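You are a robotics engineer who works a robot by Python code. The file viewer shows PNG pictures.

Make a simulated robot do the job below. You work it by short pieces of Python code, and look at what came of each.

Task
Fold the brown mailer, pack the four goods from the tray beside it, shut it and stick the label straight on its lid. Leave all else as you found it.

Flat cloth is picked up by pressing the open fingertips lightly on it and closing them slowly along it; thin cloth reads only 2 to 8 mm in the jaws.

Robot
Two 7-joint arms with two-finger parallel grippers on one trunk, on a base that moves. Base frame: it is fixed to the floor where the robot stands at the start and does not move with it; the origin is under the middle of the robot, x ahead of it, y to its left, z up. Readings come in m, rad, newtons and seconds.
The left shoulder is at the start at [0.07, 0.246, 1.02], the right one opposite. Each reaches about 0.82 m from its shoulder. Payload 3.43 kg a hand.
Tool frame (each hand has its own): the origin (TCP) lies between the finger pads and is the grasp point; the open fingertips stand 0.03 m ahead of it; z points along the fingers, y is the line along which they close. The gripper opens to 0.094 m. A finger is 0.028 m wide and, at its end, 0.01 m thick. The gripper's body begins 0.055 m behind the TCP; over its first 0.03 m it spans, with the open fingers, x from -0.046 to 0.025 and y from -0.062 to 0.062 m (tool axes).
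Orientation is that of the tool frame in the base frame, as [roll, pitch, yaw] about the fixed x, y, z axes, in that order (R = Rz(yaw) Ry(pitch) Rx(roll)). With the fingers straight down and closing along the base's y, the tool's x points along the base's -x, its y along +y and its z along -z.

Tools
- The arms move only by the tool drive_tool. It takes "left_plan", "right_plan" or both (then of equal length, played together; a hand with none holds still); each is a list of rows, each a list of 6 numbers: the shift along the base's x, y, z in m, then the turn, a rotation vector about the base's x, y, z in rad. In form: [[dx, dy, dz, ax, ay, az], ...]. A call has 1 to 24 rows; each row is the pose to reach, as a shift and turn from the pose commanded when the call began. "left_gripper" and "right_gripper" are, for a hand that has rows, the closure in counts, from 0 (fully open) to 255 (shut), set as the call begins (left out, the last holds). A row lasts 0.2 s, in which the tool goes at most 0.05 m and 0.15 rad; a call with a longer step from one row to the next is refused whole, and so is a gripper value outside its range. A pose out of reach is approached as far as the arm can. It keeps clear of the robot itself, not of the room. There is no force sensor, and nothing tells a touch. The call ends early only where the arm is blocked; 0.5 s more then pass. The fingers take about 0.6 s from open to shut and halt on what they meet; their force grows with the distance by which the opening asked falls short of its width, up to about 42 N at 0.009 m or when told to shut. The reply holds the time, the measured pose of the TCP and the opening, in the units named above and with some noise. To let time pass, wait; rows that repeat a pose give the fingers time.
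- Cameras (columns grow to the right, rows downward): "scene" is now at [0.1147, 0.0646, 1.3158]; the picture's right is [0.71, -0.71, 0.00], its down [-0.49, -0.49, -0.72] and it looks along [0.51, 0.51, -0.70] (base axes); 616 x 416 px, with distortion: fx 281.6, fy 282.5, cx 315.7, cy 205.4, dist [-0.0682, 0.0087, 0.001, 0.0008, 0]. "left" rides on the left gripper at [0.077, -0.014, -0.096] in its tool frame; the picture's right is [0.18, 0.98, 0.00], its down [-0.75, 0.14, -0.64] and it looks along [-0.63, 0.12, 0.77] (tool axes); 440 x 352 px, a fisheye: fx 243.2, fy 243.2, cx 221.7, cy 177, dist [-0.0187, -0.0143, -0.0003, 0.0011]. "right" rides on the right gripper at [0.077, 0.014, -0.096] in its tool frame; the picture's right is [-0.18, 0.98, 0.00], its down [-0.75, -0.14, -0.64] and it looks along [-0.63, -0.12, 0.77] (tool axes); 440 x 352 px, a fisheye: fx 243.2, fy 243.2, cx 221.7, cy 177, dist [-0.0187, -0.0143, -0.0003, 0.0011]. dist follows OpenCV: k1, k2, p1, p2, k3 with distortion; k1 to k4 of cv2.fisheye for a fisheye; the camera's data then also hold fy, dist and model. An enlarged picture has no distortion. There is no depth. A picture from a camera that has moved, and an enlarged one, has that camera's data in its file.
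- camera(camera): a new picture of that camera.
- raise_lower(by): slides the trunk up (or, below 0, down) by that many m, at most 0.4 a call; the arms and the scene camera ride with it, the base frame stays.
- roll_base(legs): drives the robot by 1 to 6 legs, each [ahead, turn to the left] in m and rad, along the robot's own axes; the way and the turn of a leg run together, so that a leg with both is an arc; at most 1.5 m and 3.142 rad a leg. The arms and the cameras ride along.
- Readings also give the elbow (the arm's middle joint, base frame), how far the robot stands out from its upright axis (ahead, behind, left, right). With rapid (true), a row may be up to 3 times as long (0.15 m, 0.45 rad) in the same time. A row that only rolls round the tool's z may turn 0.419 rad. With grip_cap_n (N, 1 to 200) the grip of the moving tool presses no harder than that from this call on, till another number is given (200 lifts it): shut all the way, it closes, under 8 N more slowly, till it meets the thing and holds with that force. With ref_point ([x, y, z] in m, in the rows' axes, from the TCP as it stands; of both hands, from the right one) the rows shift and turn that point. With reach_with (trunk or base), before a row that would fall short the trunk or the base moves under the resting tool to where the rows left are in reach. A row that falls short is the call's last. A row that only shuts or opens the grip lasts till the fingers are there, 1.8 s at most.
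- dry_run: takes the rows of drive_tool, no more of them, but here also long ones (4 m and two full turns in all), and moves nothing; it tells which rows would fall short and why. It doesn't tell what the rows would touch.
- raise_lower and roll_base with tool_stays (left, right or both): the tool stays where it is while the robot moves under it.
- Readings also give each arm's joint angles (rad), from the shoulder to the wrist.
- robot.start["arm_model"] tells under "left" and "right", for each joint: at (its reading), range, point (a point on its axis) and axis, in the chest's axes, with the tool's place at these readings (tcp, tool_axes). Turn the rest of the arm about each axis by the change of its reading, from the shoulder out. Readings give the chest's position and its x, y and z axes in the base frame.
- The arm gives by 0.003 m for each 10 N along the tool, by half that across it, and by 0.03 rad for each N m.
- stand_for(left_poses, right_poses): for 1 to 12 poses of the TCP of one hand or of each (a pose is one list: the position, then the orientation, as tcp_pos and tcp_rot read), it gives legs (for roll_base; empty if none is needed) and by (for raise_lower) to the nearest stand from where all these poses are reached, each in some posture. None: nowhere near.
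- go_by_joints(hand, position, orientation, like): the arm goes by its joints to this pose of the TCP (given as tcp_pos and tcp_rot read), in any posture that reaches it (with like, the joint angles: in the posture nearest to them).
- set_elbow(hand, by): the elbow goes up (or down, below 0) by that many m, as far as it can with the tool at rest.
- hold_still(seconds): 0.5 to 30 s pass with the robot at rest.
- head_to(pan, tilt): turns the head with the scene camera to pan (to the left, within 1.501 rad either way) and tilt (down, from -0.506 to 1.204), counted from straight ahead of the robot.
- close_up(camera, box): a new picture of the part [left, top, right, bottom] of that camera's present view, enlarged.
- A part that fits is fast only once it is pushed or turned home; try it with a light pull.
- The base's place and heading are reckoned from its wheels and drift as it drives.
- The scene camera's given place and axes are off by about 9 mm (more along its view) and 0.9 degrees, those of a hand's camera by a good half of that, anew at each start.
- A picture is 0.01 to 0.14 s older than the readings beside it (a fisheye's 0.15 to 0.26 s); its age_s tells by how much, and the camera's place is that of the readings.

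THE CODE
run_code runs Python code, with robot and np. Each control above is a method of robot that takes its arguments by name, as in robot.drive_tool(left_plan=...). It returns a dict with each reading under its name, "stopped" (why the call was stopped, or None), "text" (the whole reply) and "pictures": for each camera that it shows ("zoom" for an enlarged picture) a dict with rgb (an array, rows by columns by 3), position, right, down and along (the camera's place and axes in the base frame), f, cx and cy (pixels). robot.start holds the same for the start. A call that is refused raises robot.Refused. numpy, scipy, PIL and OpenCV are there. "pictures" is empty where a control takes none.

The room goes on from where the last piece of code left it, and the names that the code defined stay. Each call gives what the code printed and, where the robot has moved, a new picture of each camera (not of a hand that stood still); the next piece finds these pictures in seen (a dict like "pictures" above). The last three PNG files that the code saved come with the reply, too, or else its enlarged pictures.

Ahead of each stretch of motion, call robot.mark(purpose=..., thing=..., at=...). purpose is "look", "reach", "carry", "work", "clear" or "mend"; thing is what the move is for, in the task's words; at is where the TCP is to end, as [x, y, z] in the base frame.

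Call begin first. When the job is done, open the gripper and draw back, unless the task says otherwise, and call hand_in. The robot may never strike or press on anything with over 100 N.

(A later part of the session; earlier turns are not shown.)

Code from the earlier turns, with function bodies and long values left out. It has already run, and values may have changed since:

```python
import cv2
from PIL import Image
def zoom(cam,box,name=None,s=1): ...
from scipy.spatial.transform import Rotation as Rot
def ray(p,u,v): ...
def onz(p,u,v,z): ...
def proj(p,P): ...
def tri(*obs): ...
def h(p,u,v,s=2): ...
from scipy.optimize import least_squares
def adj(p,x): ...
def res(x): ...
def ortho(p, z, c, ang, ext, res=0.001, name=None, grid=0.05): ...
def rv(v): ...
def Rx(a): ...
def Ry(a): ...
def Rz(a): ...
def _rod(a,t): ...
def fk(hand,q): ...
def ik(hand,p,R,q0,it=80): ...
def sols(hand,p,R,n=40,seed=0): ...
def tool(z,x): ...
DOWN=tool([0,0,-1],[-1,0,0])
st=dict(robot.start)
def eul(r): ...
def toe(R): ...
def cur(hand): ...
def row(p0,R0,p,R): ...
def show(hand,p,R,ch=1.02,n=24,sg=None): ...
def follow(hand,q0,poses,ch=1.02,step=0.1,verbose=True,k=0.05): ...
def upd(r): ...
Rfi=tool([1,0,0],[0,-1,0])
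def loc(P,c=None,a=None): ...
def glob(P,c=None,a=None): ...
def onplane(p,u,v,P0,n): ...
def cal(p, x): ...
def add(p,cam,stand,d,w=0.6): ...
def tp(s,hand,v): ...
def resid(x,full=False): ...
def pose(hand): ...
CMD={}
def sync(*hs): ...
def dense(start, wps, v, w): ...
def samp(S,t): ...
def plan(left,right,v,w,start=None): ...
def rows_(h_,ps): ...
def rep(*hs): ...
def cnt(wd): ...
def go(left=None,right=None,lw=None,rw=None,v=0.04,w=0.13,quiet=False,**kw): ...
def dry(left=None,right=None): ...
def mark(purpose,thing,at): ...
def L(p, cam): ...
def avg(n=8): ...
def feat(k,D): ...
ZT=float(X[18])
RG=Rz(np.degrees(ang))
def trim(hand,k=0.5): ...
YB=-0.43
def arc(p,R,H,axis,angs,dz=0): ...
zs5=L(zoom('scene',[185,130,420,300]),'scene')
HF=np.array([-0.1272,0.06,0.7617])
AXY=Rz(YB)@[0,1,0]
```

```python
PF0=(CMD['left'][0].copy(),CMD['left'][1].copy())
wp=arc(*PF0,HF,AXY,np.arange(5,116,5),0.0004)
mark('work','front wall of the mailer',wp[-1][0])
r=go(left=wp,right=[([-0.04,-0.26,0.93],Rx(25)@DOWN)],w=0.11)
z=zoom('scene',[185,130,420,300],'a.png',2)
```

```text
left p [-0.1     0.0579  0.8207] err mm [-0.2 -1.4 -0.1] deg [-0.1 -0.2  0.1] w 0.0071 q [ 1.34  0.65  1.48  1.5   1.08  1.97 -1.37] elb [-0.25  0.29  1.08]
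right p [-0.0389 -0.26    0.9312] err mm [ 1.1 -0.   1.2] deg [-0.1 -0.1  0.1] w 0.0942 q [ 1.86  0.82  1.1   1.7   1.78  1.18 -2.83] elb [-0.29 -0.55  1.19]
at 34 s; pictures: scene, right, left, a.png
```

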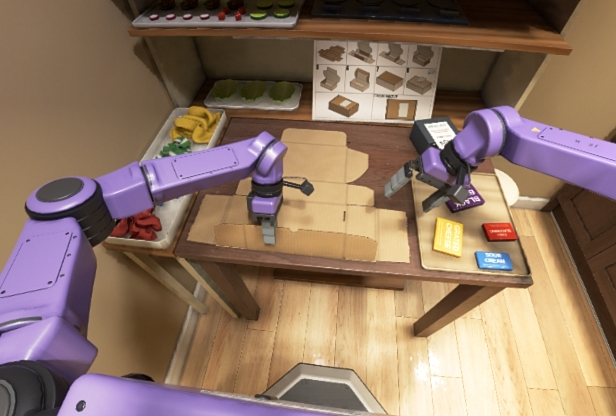

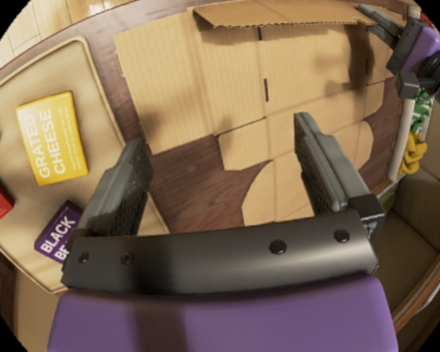

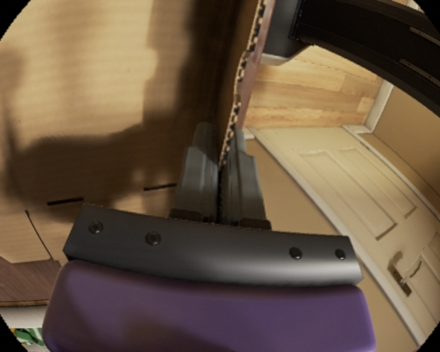

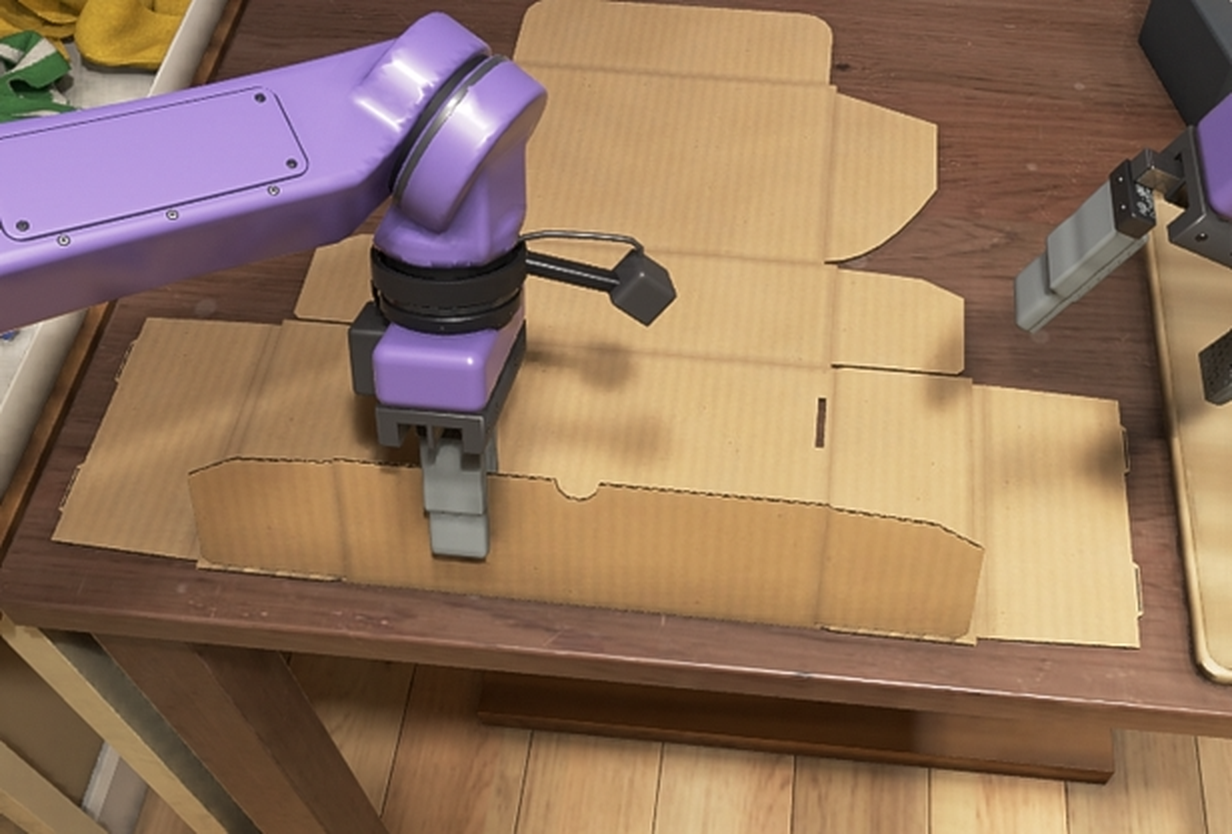

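```python
z=zoom('left',[160,100,290,230],'a.png',2)
z=zoom('right',[330,0,440,90],'b.png',2)
z=zoom('right',[60,125,180,250],'c.png',2)
```

```text
at 34 s; pictures: a.png, b.png, c.png
```

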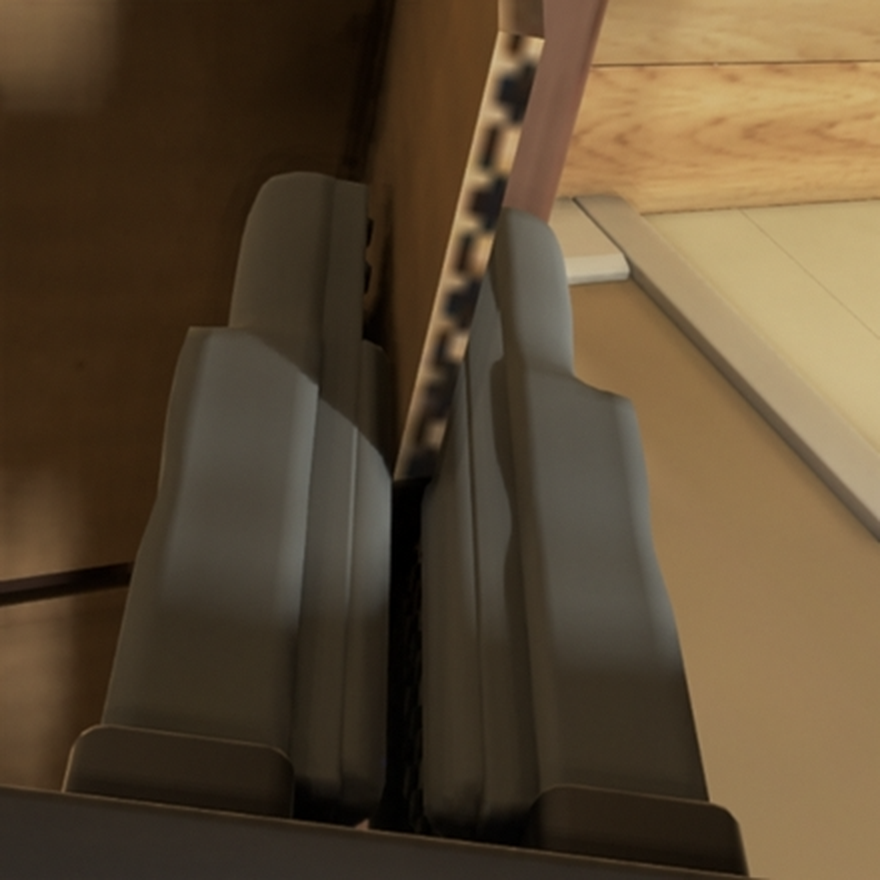

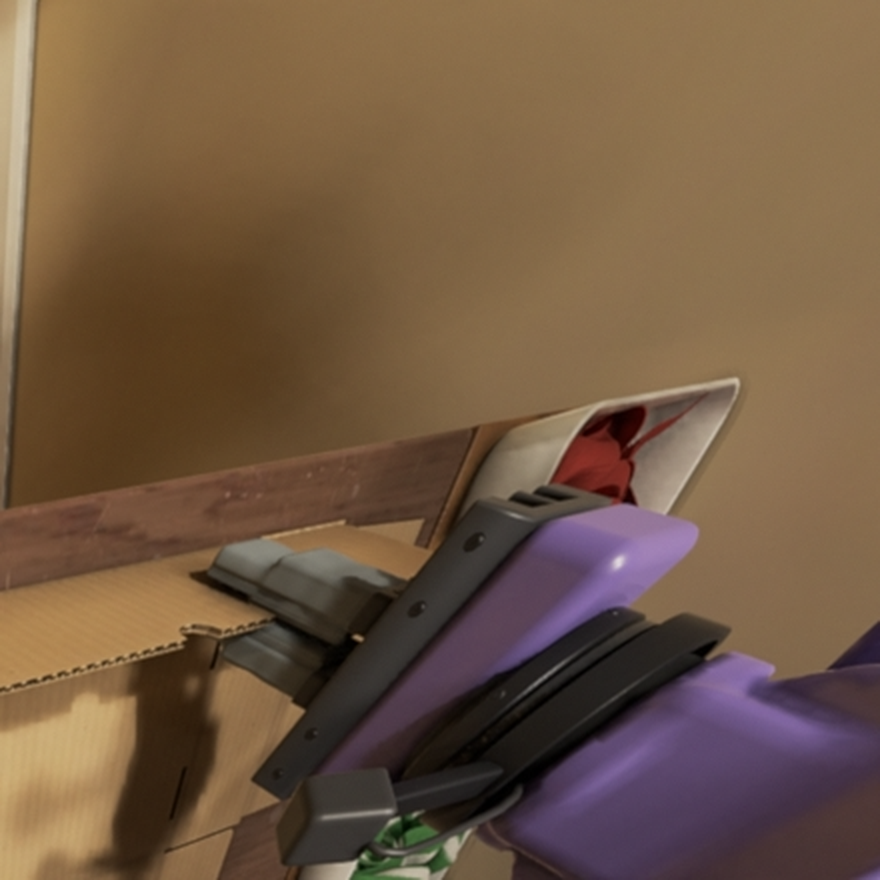

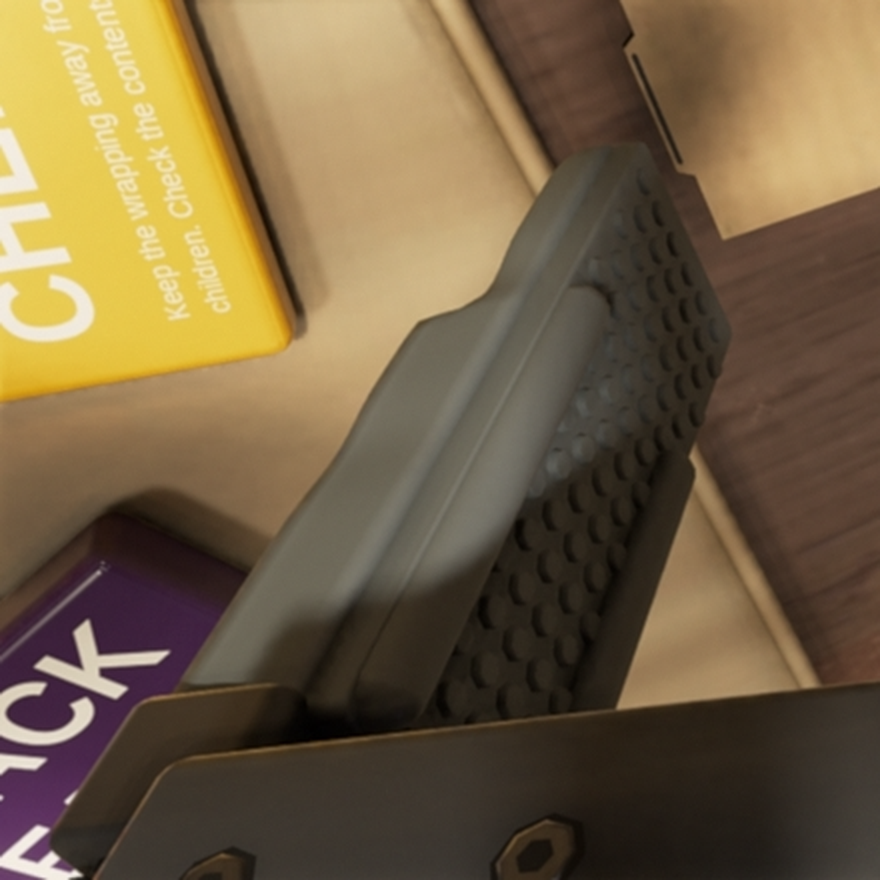

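```python
wp=arc(*PF0,HF,AXY,[110,105,100,95,90])
mark('work','front wall of the mailer',wp[-1][0])
r=go(left=wp,lw=0.07,w=0.09)
zs6=L(zoom('scene',[185,170,420,300],'a.png',2),'scene')
zr6=L(zoom('right',[170,0,300,90],'b.png',2),'right')
```

```text
left p [-0.1265  0.0594  0.8269] err mm [ 0.7 -0.1  0.4] deg [-0.2 -0.1  0. ] w 0.0703 q [ 1.27  0.9   1.54  1.99  0.78  1.68 -0.95] elb [-0.29  0.34  1.08]
at 36 s; pictures: scene, left, a.png, b.png
```

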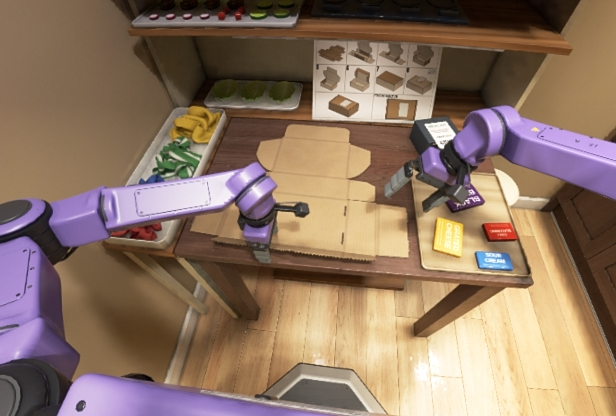

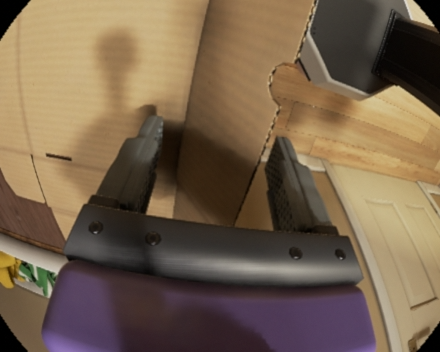

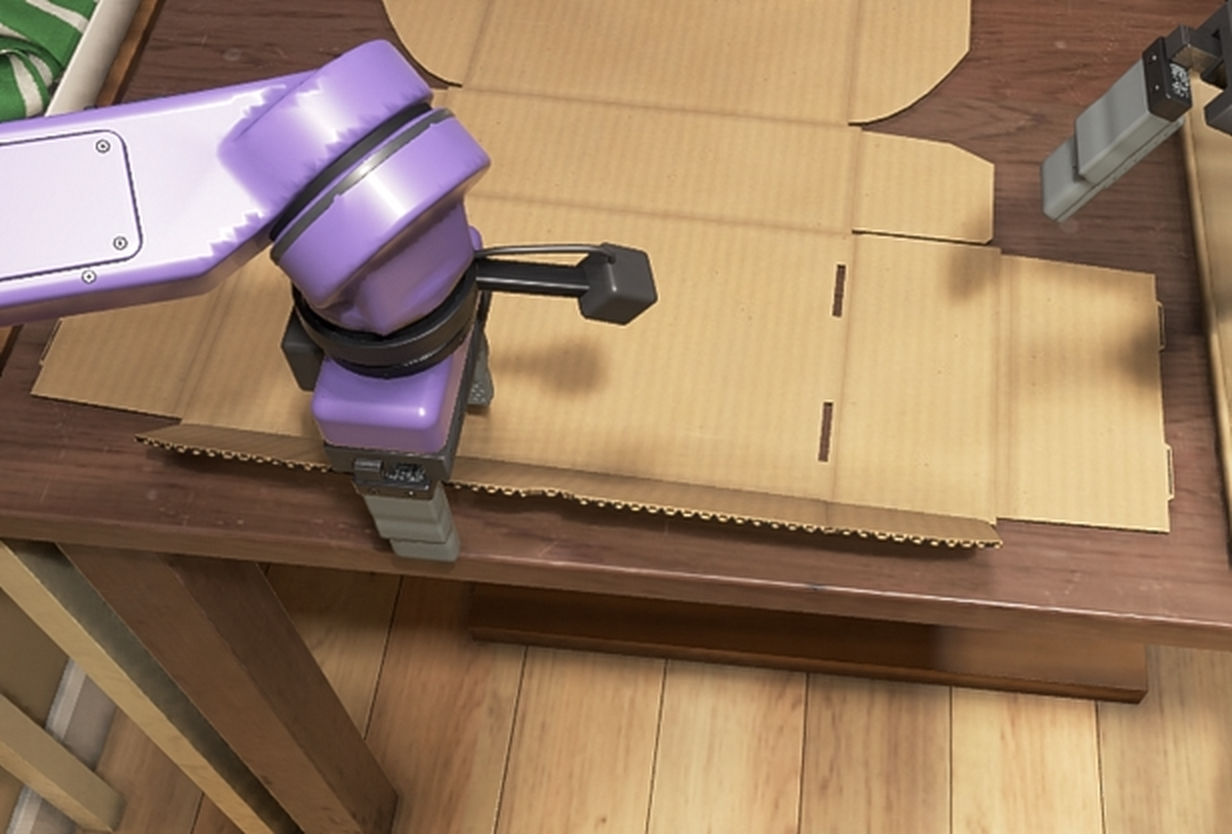

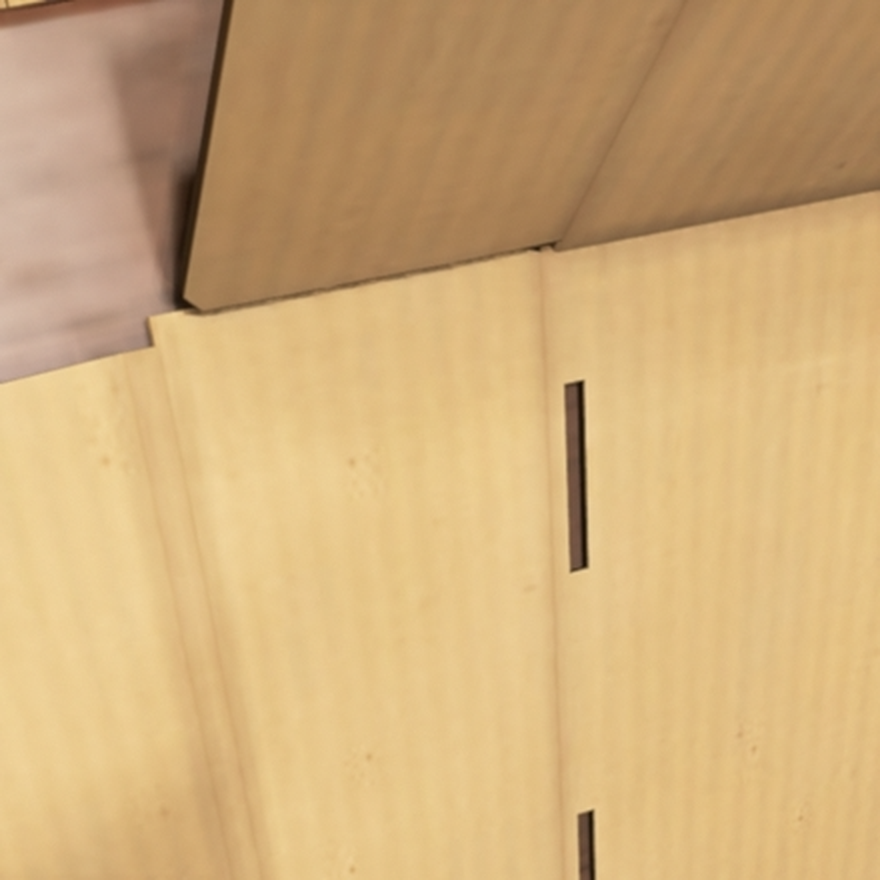

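```python
# panels in flat coordinates; name:(parent, hinge point, hinge axis (positive = fold up), outline)
def mir(o): return [(a,-b) for a,b in o]
PAN={'base':(None,None,None,[(-.081,-.125),(.081,-.125),(.081,.125),(-.081,.125)]),
 'front':('base',(-.081,0),(0,1,0),[(-.081,-.1215),(-.158,-.1225),(-.158,.1225),(-.081,.1215)]),
 'back':('base',(.081,0),(0,-1,0),[(.081,-.1215),(.159,-.1225),(.159,.1225),(.081,.1215)]),
 'lid':('back',(.159,0),(0,-1,0),[(.159,-.1135),(.3175,-.1135),(.3175,.1135),(.159,.1135)]),
 'tuck':('lid',(.3175,0),(0,-1,0),[(.3175,-.109),(.375,-.109),(.389,-.094),(.389,.094),(.375,.109),(.3175,.109)])}
ear=[(.084,.1215),(.084,.199),(.141,.199),(.152,.176),(.156,.1215)]
dust=[(.161,.1125),(.163,.125),(.185,.155),(.229,.1827),(.2855,.1827),(.311,.1125)]
for sname,sg in(('l',1),('r',-1)):
    f=(lambda o:o) if sg==1 else mir
    PAN['eb'+sname]=('back',(0,sg*.1215),(sg,0,0),f(ear))
    PAN['ef'+sname]=('front',(0,sg*.1215),(sg,0,0),f([(-a,b) for a,b in ear]))
    PAN['d'+sname]=('lid',(0,sg*.1125),(sg,0,0),f(dust))
    PAN['s'+sname]=('base',(0,sg*.125),(sg,0,0),f([(-.0825,.125),(-.0825,.203),(.0825,.203),(.0825,.125)]))
    PAN['p'+sname]=('s'+sname,(0,sg*.203),(sg,0,0),f([(-.078,.203),(-.078,.21),(.078,.21),(.078,.203)]))
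    PAN['i'+sname]=('p'+sname,(0,sg*.21),(sg,0,0),f([(-.078,.21),(-.075,.2854),(.075,.2854),(.078,.21)]))
BX=dict(x=-0.047,y=0.001,z=0.7622,yaw=-0.43,pitch=0.,roll=0.,**{k:0. for k in PAN if k!='base'})
def Tp(name,B):
    if name=='base': return Rz(B['yaw'])@Rx(B['roll'])@Ry(B['pitch']),np.array([B['x'],B['y'],B['z']])
    par,hp,ax,_=PAN[name];R,t=Tp(par,B);Q=_rod(np.array(ax,float),np.radians(B[name]));hp=np.r_[hp,0]
    return R@Q,t+R@(hp-Q@hp)
def PT(name,x,y,B=None,z=0):
    R,t=Tp(name,B or BX);return R@np.array([x,y,z])+t
def overlay(p,B=None,name=None,s=2,extra=None):
    im=np.ascontiguousarray(np.array(Image.fromarray(p['rgb']).resize((int(p['rgb'].shape[1]*s),int(p['rgb'].shape[0]*s)),Image.LANCZOS)))
    polys=[(np.array([PT(k,a,b,B) for a,b in v[3]]),(0,255,255)) for k,v in PAN.items()]+[(np.array(e),(255,0,0)) for e in (extra or [])]
    for P,col in polys:
        P=np.vstack([np.linspace(a,b,8) for a,b in zip(P,np.roll(P,-1,0))])
        ok=(P-p['position'])@p['along']>0.01;uv=(proj(p,P)+.5)*s-.5
        for i in range(len(P)-1):
            if ok[i] and ok[i+1] and abs(uv[i:i+2]).max()<5000: cv2.line(im,tuple((uv[i]*8).astype(int)),tuple((uv[i+1]*8).astype(int)),col,1,cv2.LINE_AA,3)
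    if name: Image.fromarray(im).save(name)
    return im
def fit(obs,keys,B=None,s=2,pri=None):
    B=dict(B or BX);B0=dict(B)
    def f(x):
        B.update(zip(keys,x));r=[]
        for p,n_,a,b,u,v in obs: r+=list(proj(p,PT(n_,a,b,B))[0]-[(u+.5)/s-.5,(v+.5)/s-.5])
        for k in keys: r.append((B[k]-B0[k])/(0.1 if k in 'xyz' else 100))
        return r
    so=least_squares(f,[B[k] for k in keys],x_scale=[0.001 if k in 'xyz' else 1 for k in keys]);f(so.x)
    print({k:round(float(B[k]),4 if k in 'xyz' else 1) for k in keys},'res',np.abs(so.fun[:2*len(obs)]).reshape(-1,2).max(1).round(1))
    return B
BX['front']=70
BX=fit([(zs6,'base',-.043,-.119,825,432),(zs6,'base',.043,-.119,839,291),(zs6,'ir',-.075,-.2854,1168,532),(zs6,'ir',.075,-.2854,1153,274),(zs6,'il',-.075,.2854,32,394),(zs6,'ebr',.141,-.199,993,163),(zs6,'efr',-.141,-.199,1001,545),(zs6,'efl',-.141,.199,136,438),(zr6,'base',-.043,-.119,577,476)],['x','y','yaw','front'])
overlay(zs6,BX,'a.png');
overlay(L(seen['left'],'left'),BX,'b.png');
```

```text
{'x': -0.0237, 'y': -0.0002, 'yaw': -2.1, 'front': 54.4} res [0.4 0.2 0.7 0.6 0.5 0.7 0.2 0.3 0.2]
at 36 s; pictures: a.png, b.png
```

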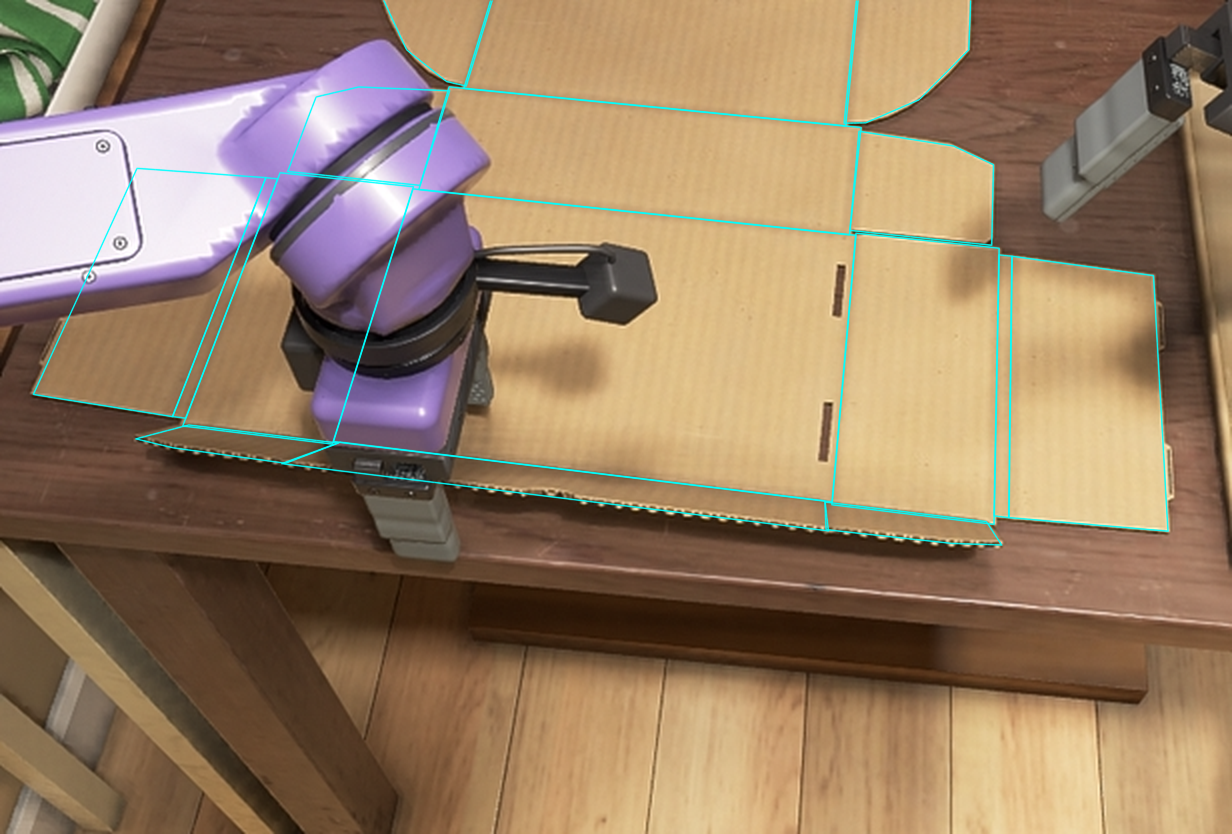

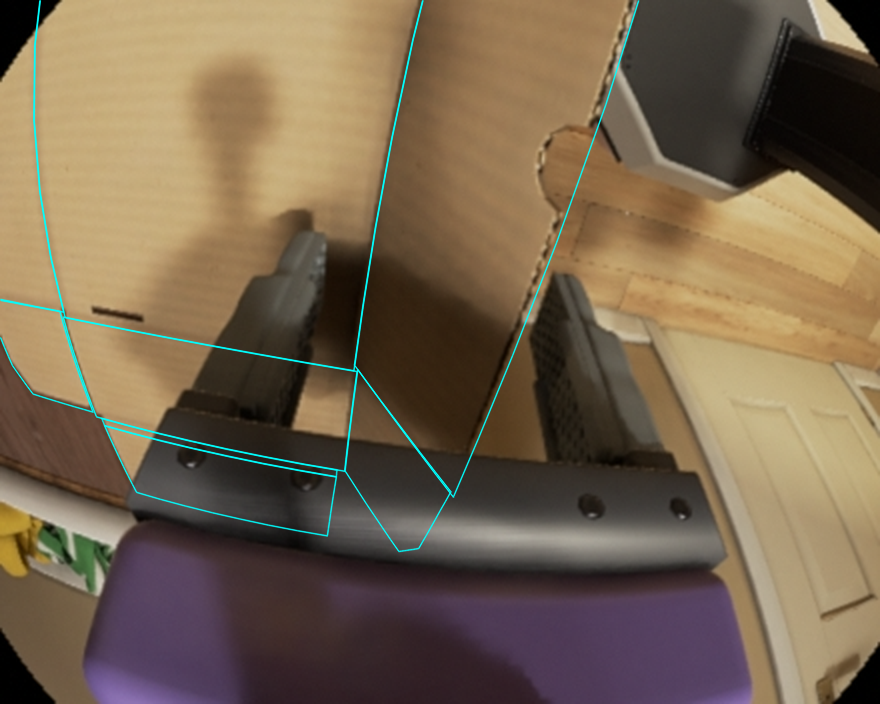

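```python
def hand_at(panel,g,B):
    R,t=Tp(panel,B);return R@g[0]+t,R@g[1]
def Bw(B=None,**k):
    B=dict(B or BX);B.update(k);return B
BX['z']=0.7617
GL=(np.array([-0.081-0.067,0.06,0]),Rfi)
P1=hand_at('front',GL,BX);print(P1[0])
mark('reach','front wall of the mailer',P1[0])
r=go(left=[P1],lw=0.045,w=0.12,quiet=True)
r=go(left=[P1],lw=0.0)
zs7=L(zoom('scene',[185,170,420,300]),'scene');overlay(zs7,BX,'a.png');
overlay(L(robot.camera(camera='left')['pictures']['left'],'left'),BX,'b.png');
```

```text
[-0.1414  0.0641  0.8162]
left p [-0.1409  0.0639  0.8158] err mm [ 0.5 -0.1 -0.4] deg [-0.1  0.1  0.2] w 0.0071 q [ 1.14  1.06  1.39  2.34 -0.05  1.48 -0.48] elb [-0.34  0.38  1.06]
at 38 s; pictures: scene, left, a.png, b.png
```

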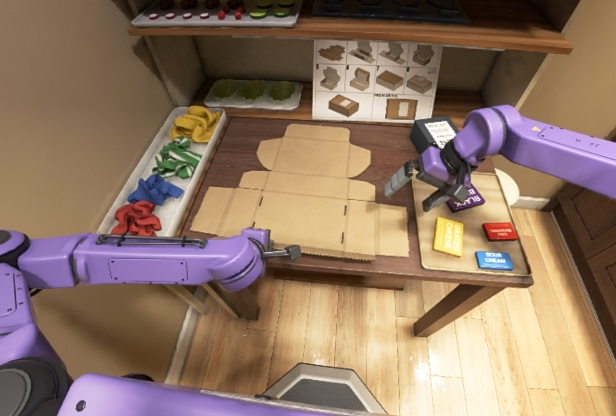

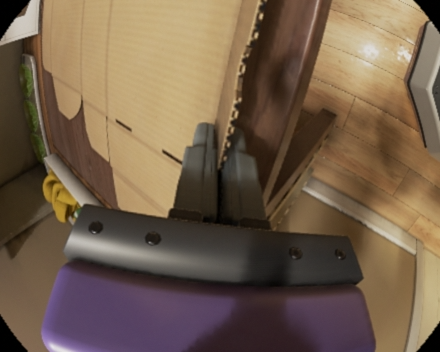

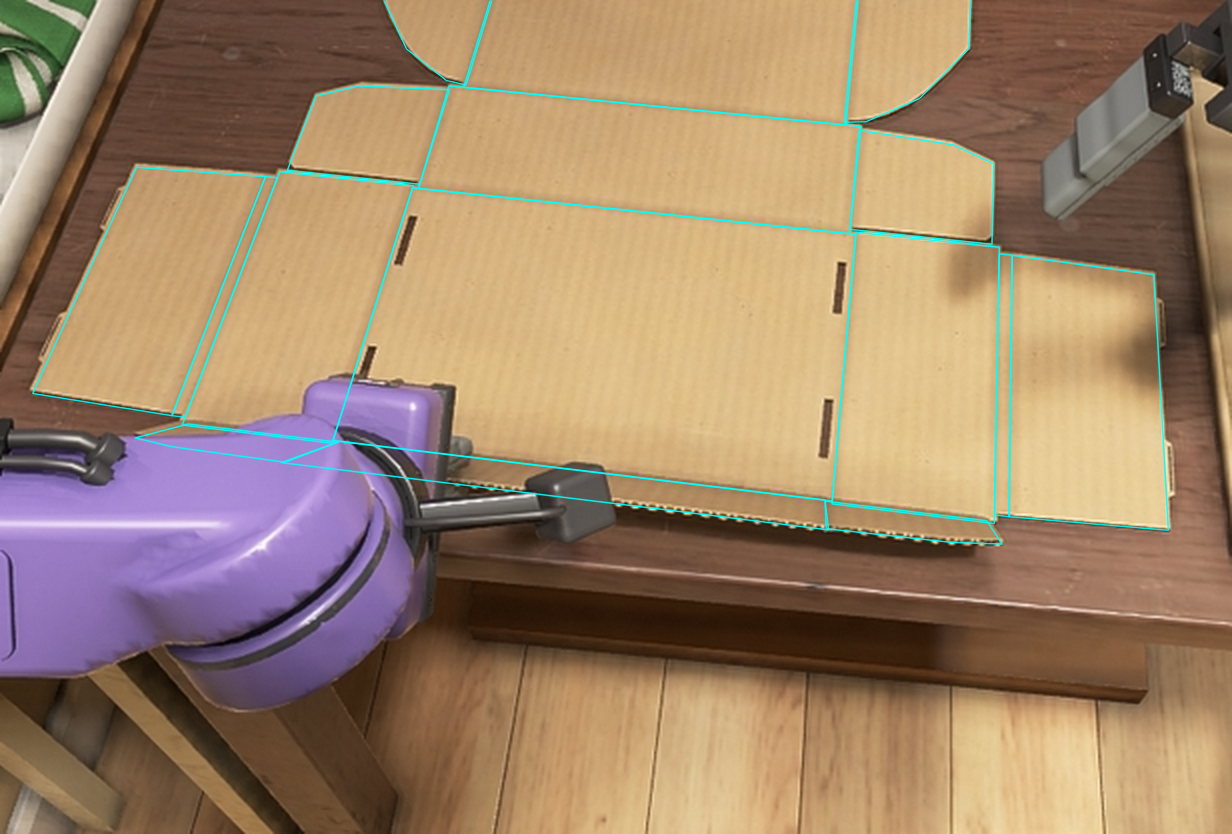

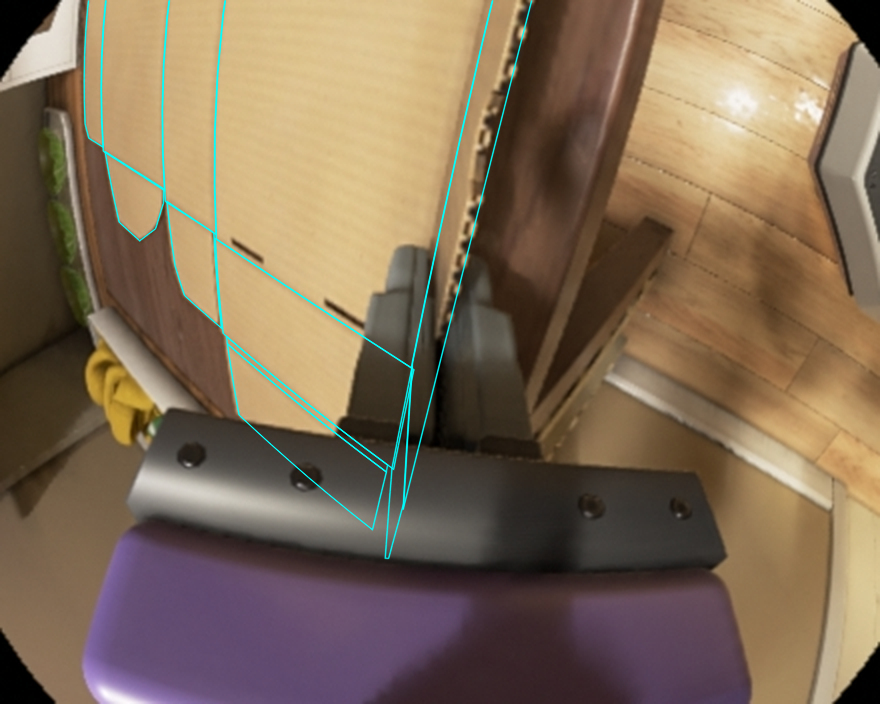

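```python
def place(B,flat,world,panel='base'):
    B=dict(B);d=np.array(world)-PT(panel,flat[0],flat[1],B);B['x']+=d[0];B['y']+=d[1];B['z']+=d[2];return B
def lerpB(A,B,u): return {k:A[k]+(B[k]-A[k])*u for k in A}
pv0=PT('base',-0.081,0.19,BX);pv1=np.array([-0.089,0.179,0.7617]);print(pv0)
B1=Bw(yaw=-17,roll=-18,front=78)
seqB=[place(lerpB(BX,B1,u),(-0.081,0.19),pv0+(pv1-pv0)*u) for u in np.linspace(0,1,6)[1:]]
B1=seqB[-1]
wl=[hand_at('front',GL,B) for B in seqB]
GR=(np.array([0.217,-0.157,0]),tool([0,1,0],[1,0,0]))
pr,Rr=hand_at('dr',GR,B1);print(pr,Rr)
pre=pr-0.085*Rr[:,2]
p0,R0=CMD['right']
# swing to point left while rolling so that joint 7 rises
def swing(R0,R1,roll_sign,n=6):
    a=np.cross(R0[:,2],R1[:,2]);t=np.arctan2(np.linalg.norm(a),R0[:,2]@R1[:,2]);a=a/max(np.linalg.norm(a),1e-9)
    Rm=rv(a*t)@R0;Q=Rm.T@R1;ph=np.arctan2(Q[1,0],Q[0,0])
    if roll_sign and np.sign(ph)!=roll_sign: ph+=roll_sign*2*np.pi
    return [rv(a*t*u)@R0@rv([0,0,ph*u]) for u in np.linspace(0,1,n+1)[1:]]
Rs=swing(R0,Rr,1,8)
wr=[(p0+(pre-p0)*u+np.array([0,-0.03,0.03])*np.sin(np.pi*u),R) for u,R in zip(np.linspace(0,1,9)[1:],Rs)]
dry(left=wl); dry(right=wr+[(pr,Rr)])
def toRob(p,R):
    C=np.array(st['chest axes']).T;return C.T@(glob(p)-st['chest position']),C.T@RG@R
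def sim(hand,wps,q=None,**k): return follow(hand,st[hand+'_joint angles'] if q is None else q,[toRob(w[0],w[1]) for w in wps],0.,**k)
sim('right',wr+[(pr,Rr)]);sim('left',wl);
```

```text
[-0.0978  0.1926  0.7617]
[ 0.0995 -0.2237  0.8689] [[ 0.9563 -0.0903  0.2781]
 [-0.2924 -0.2955  0.9095]
 [ 0.     -0.9511 -0.309 ]]
every row is in reach
right hand would fall short: row 8, 9 (row 8: joint 7 at its end (1 is at the shoulder); short by 0.012 m and 3.159 rad; another posture of the arm reaches the last pose; with reach_with the robot looks for a place from which the rows are in reach)
   [ 1.79  0.9   1.18  1.66  1.82  1.17 -2.5 ] [ 0.27 -0.46  0.03] err 0.000 jump 0.07
   [ 1.72  0.94  1.25  1.61  1.89  1.14 -2.19] [ 0.26 -0.46  0.02] err 0.000 jump 0.07
   [ 1.65  0.97  1.32  1.55  1.98  1.12 -1.88] [ 0.26 -0.47  0.01] err 0.000 jump 0.07
   [ 1.57  0.98  1.38  1.48  2.09  1.09 -1.57] [ 0.26 -0.47 -0.01] err 0.000 jump 0.06
   [ 1.47  0.96  1.45  1.41  2.19  1.07 -1.27] [ 0.26 -0.47 -0.02] err 0.000 jump 0.06
   [ 1.36  0.93  1.54  1.32  2.29  1.05 -0.98] [ 0.26 -0.46 -0.04] err 0.000 jump 0.06
   [ 1.24  0.87  1.64  1.21  2.37  1.06 -0.69] [ 0.27 -0.45 -0.07] err 0.000 jump 0.06
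   [ 1.13  0.78  1.75  1.08  2.42  1.1  -0.4 ] [ 0.28 -0.43 -0.09] err 0.000 jump 0.06
   [ 1.07  0.55  1.84  0.92  2.33  1.04 -0.35] [ 0.3  -0.37 -0.12] err 0.000 jump 0.05
   [ 1.17  1.14  1.44  2.35  0.18  1.34 -0.55] [ 0.21  0.5  -0.06] err 0.000 jump 0.12
   [ 1.22  1.19  1.47  2.33  0.44  1.24 -0.67] [ 0.2   0.5  -0.05] err 0.000 jump 0.13
   [ 1.26  1.23  1.49  2.29  0.69  1.18 -0.84] [ 0.19  0.51 -0.04] err 0.000 jump 0.13
   [ 1.31  1.24  1.5   2.23  0.94  1.17 -1.04] [ 0.19  0.51 -0.03] err 0.000 jump 0.13
   [ 1.35  1.23  1.51  2.15  1.15  1.21 -1.25] [ 0.19  0.51 -0.03] err 0.000 jump 0.11
at 38 s; pictures: scene
```

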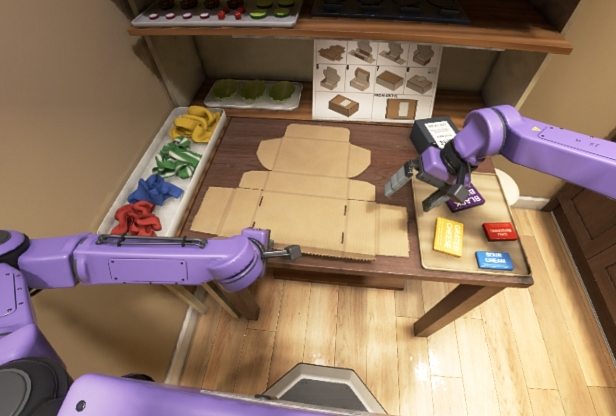

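```python
def rows_(h_,ps):
    p0,R0=CMD[h_];out=[];prev=np.zeros(3)
    for p,R in ps:
        o=RG@Rot.from_matrix(R@R0.T).as_rotvec();n=np.linalg.norm(o)
        if n>1e-6:
            o2=o*(1-2*np.pi/n)
            if np.linalg.norm(o2-prev)<np.linalg.norm(o-prev): o=o2
        prev=o;out.append([float(a) for a in np.r_[RG@(p-p0),o]])
    return out
def go(left=None,right=None,lw=None,rw=None,v=0.04,w=0.13,quiet=False,**kw):
    PP,n=plan(left,right,v,w)
    k=int(np.ceil(n/22));sz=int(np.ceil(n/k))
    for i in range(0,n,sz):
        a=dict(kw)
        for h_,ps in PP.items(): a[h_+'_plan']=rows_(h_,ps[i:i+sz])
        if i==0:
            if lw is not None: a['left_gripper']=cnt(lw)
            if rw is not None: a['right_gripper']=cnt(rw)
        r=upd(robot.drive_tool(**a))
        if r.get('stopped'):
            print(r['text']); sync(*PP); raise RuntimeError('stopped')
        for h_,ps in PP.items(): CMD[h_]=ps[i:i+sz][-1]
    if not quiet: rep(*PP)
    return r
import io,contextlib
def dry(left=None,right=None):
    a={}
    n=max(len(left or []),len(right or []))
    for h_,x_ in(('left',left),('right',right)):
        if x_:
            S=dense(CMD[h_],x_,1,1)[1:];ps=[(s_[1],s_[2]) for s_ in S];ps+=[ps[-1]]*(n-len(ps));a[h_+'_plan']=rows_(h_,ps)
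    t=robot.dry_run(**a)['text'];print(t);return t.startswith('every')
wr=[(p0+(pre-p0)*u+np.array([0.025,-0.03,0.03])*np.sin(np.pi*u),R) for u,R in zip(np.linspace(0,1,9)[1:],Rs)]
if dry(right=wr+[(pr,Rr)]):
    mark('reach','lid of the mailer',pre)
    r=go(left=wl,right=wr,w=0.145)
    zs8=L(zoom('scene',[185,110,440,290]),'scene');overlay(zs8,B1,'a.png');
    overlay(L(robot.camera(camera='right')['pictures']['right'],'right'),B1,'b.png');
```

```text
every row is in reach
left p [-0.1325  0.0836  0.8642] err mm [ 0.  -0.6 -0. ] deg [ 0.8 -0.4  0.1] w 0.0071 q [ 1.29  1.23  1.57  2.16  1.11  1.24 -1.25] elb [-0.37  0.4   1.1 ]
right p [ 0.0772 -0.2997  0.8958] err mm [1.4 1.3 0.6] deg [-0.1 -0.3  0.4] w 0.0942 q [ 1.19  0.78  1.65  1.08  2.52  1.09 -0.44] elb [-0.29 -0.54  1.05]
at 44 s; pictures: scene, right, left, a.png, b.png
```

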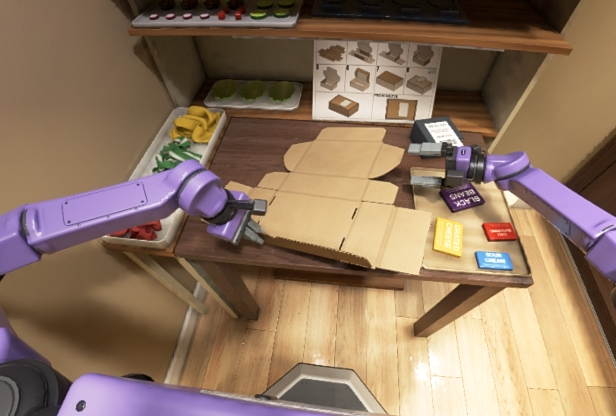

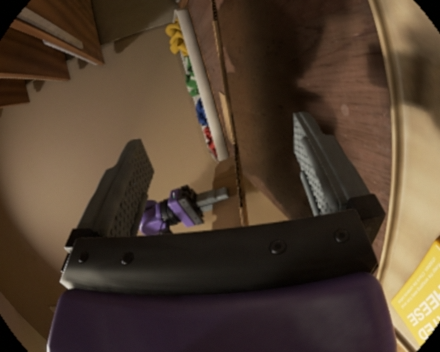

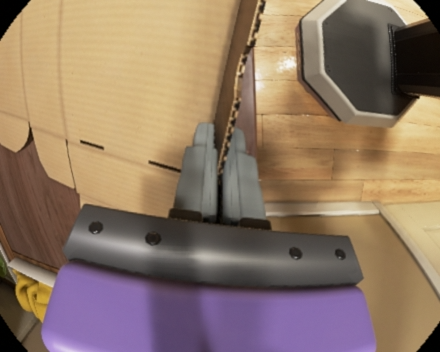

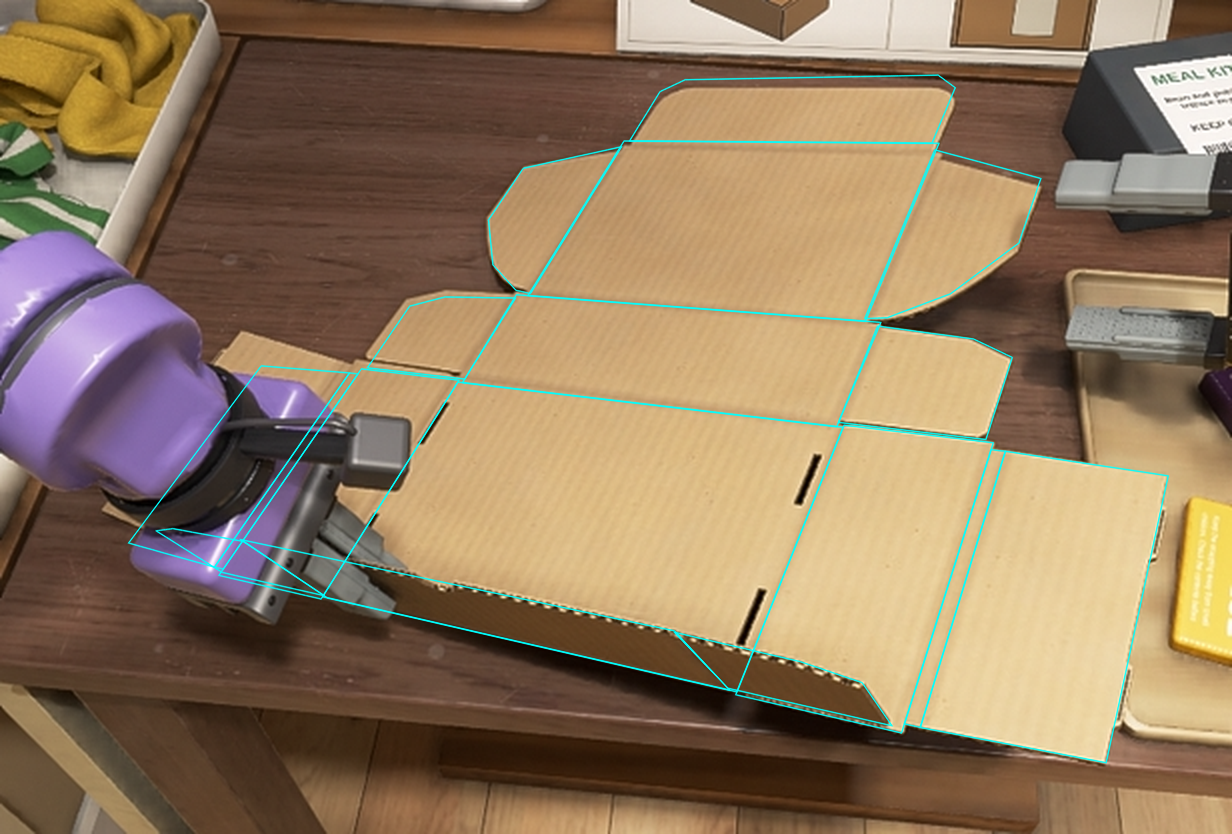

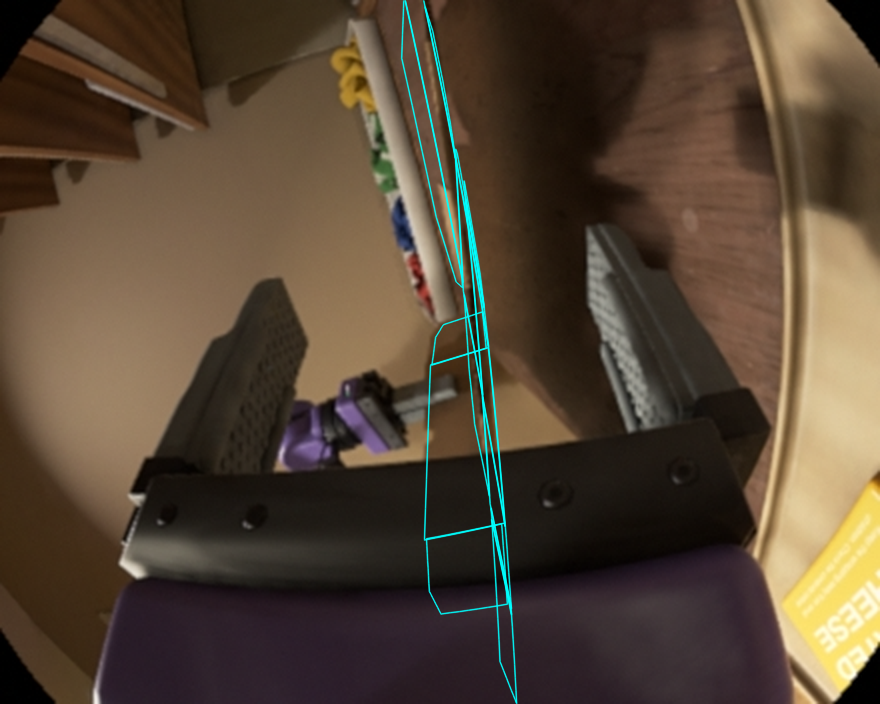

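```python
def settle(B,xy,clear=0.003,skip=('il','pl','sl','ir','pr','sr')):
    B=place(B,(-0.081,0.06),[xy[0],xy[1],0.8])
    zmin=min(PT(k,a,b,B)[2] for k,v in PAN.items() if k not in skip for a,b in v[3])
    B['z']+=0.7617+clear-zmin;return B
def path(keys,n=5,**kw):
    out=[]
    for (A,xa),(B_,xb) in zip(keys,keys[1:]):
        for u in np.linspace(0,1,n+1)[1:]: out.append(settle(lerpB(A,B_,u),np.array(xa)*(1-u)+np.array(xb)*u,**kw))
    return out
xy1=PT('base',-0.081,0.06,B1)[:2];print(xy1)
B2=Bw(B1,yaw=-12,roll=-12,pitch=-42,front=150,back=18)
B3=Bw(B1,yaw=-8,roll=-13,pitch=0,front=68,back=150,lid=-30)
B23=Bw(B1,yaw=-10,roll=-13,pitch=-8,front=90,back=75,lid=0)
B4=Bw(B1,yaw=-8,roll=-13,pitch=0,front=84,back=86,lid=0)
xy2=(-0.12,0.06)
SC=path([(B1,xy1),(B2,xy2)],8);SD=path([(B2,xy2),(B23,xy2),(B3,xy2)],5);SE=path([(B3,xy2),(B4,xy2)],4)
def both(S): return [hand_at('front',GL,B) for B in S],[hand_at('dr',GR,B) for B in S]
a,b=both(SC+SD+SE)
print([round(PT('base',-0.081,0.06,B)[2],3) for B in [B1]+SC+SD+SE])
sim('left',a[1::2]);print();sim('right',[(pr,Rr)]+b[1::2]);
dry(left=[CMD['left']]+a,right=[(pr,Rr)]+b)
```

```text
[-0.1251  0.0608]
[np.float64(0.802), np.float64(0.803), np.float64(0.801), np.float64(0.8), np.float64(0.798), np.float64(0.796), np.float64(0.794), np.float64(0.793), np.float64(0.791), np.float64(0.791), np.float64(0.792), np.float64(0.792), np.float64(0.793), np.float64(0.793), np.float64(0.793), np.float64(0.793), np.float64(0.793), np.float64(0.793), np.float64(0.795), np.float64(0.794), np.float64(0.793), np.float64(0.793), np.float64(0.793)]
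   [ 1.35  1.13  1.54  2.04  1.17  1.39 -1.33] [ 0.22  0.49 -0.03] err 0.000 jump 0.08
   [ 1.4   1.01  1.5   1.92  1.21  1.53 -1.4 ] [ 0.25  0.48 -0.03] err 0.000 jump 0.07
   [ 1.44  0.9   1.45  1.78  1.25  1.65 -1.47] [ 0.27  0.45 -0.03] err 0.000 jump 0.07
   [ 1.47  0.79  1.39  1.62  1.29  1.77 -1.56] [ 0.29  0.43 -0.03] err 0.000 jump 0.08
   [ 1.46  0.93  1.43  1.84  1.23  1.58 -1.37] [ 0.26  0.46 -0.03] err 0.000 jump 0.11
   [ 1.43  1.07  1.44  2.03  1.12  1.4  -1.18] [ 0.23  0.49 -0.03] err 0.000 jump 0.10
   [ 1.41  1.16  1.43  2.16  1.    1.27 -1.02] [ 0.21  0.5  -0.03] err 0.000 jump 0.08
   [ 1.39  1.21  1.41  2.25  0.87  1.19 -0.89] [ 0.2   0.51 -0.03] err 0.000 jump 0.07
   [ 1.37  1.26  1.39  2.33  0.72  1.12 -0.75] [ 0.18  0.51 -0.03] err 0.000 jump 0.08
   [ 1.43  1.19  1.39  2.22  0.93  1.21 -0.91] [ 0.2   0.5  -0.02] err 0.000 jump 0.11
   [ 1.47  1.11  1.39  2.09  1.09  1.32 -1.07] [ 0.22  0.49 -0.02] err 0.000 jump 0.09

   [ 1.1   0.55  1.78  0.92  2.39  1.02 -0.37] [ 0.31 -0.37 -0.11] err 0.000 jump 0.05
   [ 1.13  0.55  1.87  1.01  2.26  1.02 -0.48] [ 0.31 -0.37 -0.1 ] err 0.000 jump 0.04
   [ 1.16  0.58  1.93  1.15  2.2   0.98 -0.59] [ 0.31 -0.38 -0.09] err 0.000 jump 0.05
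   [ 1.17  0.63  1.97  1.33  2.15  0.92 -0.69] [ 0.3  -0.4  -0.09] err 0.000 jump 0.07
   [ 1.17  0.7   2.    1.53  2.11  0.84 -0.79] [ 0.29 -0.41 -0.08] err 0.000 jump 0.07
   [ 1.13  0.68  2.02  1.49  2.1   0.88 -1.01] [ 0.29 -0.41 -0.09] err 0.000 jump 0.11
   [ 1.08  0.68  2.03  1.48  2.09  0.89 -1.23] [ 0.29 -0.41 -0.1 ] err 0.000 jump 0.11
   [ 1.    0.73  2.03  1.6   2.08  0.84 -1.42] [ 0.27 -0.42 -0.11] err 0.000 jump 0.06
   [ 0.89  0.81  2.04  1.76  2.06  0.75 -1.65] [ 0.25 -0.44 -0.13] err 0.000 jump 0.08
   [ 0.75  0.86  2.07  1.85  2.06  0.71 -1.99] [ 0.22 -0.45 -0.14] err 0.000 jump 0.11
   [ 0.92  0.78  2.02  1.7   2.11  0.79 -1.68] [ 0.26 -0.43 -0.12] err 0.000 jump 0.10
   [ 1.05  0.66  1.98  1.43  2.16  0.93 -1.51] [ 0.29 -0.4  -0.11] err 0.000 jump 0.10
every row is in reach
at 44 s; pictures: scene
```

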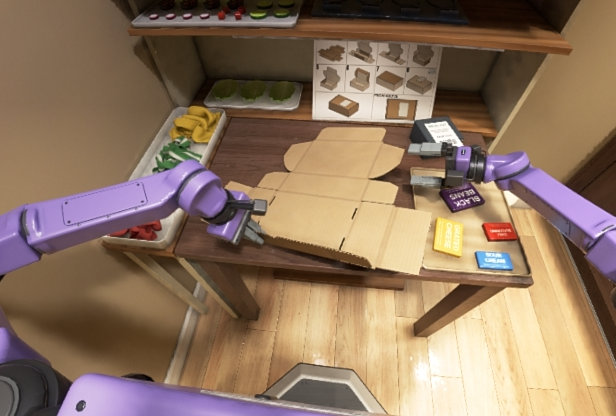

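```python
B1b=settle(B1,xy1,0.002)
mark('reach','lid of the mailer',hand_at('dr',GR,B1b)[0])
r=go(left=[hand_at('front',GL,B1b)],right=[hand_at('dr',GR,B1b)],rw=0.045,v=0.025,quiet=True)
r=go(right=[hand_at('dr',GR,B1b)],rw=0.0);rep('left')
zs8=L(zoom('scene',[185,110,440,290]),'scene');overlay(zs8,B1b,'a.png');
```

```text
right p [ 0.1005 -0.2239  0.875 ] err mm [ 1.  -0.1  1.3] deg [-0.2 -0.3  0.3] w 0.0062 q [ 1.14  0.56  1.7   0.94  2.47  1.   -0.39] elb [-0.26 -0.48  1.03]
left p [-0.1312  0.0849  0.8689] err mm [ 1.4  0.7 -0.1] deg [ 0.3 -0.5 -0.2] w 0.0071 q [ 1.3   1.23  1.57  2.16  1.13  1.24 -1.26] elb [-0.37  0.4   1.1 ]
at 46 s; pictures: scene, right, left, a.png
```

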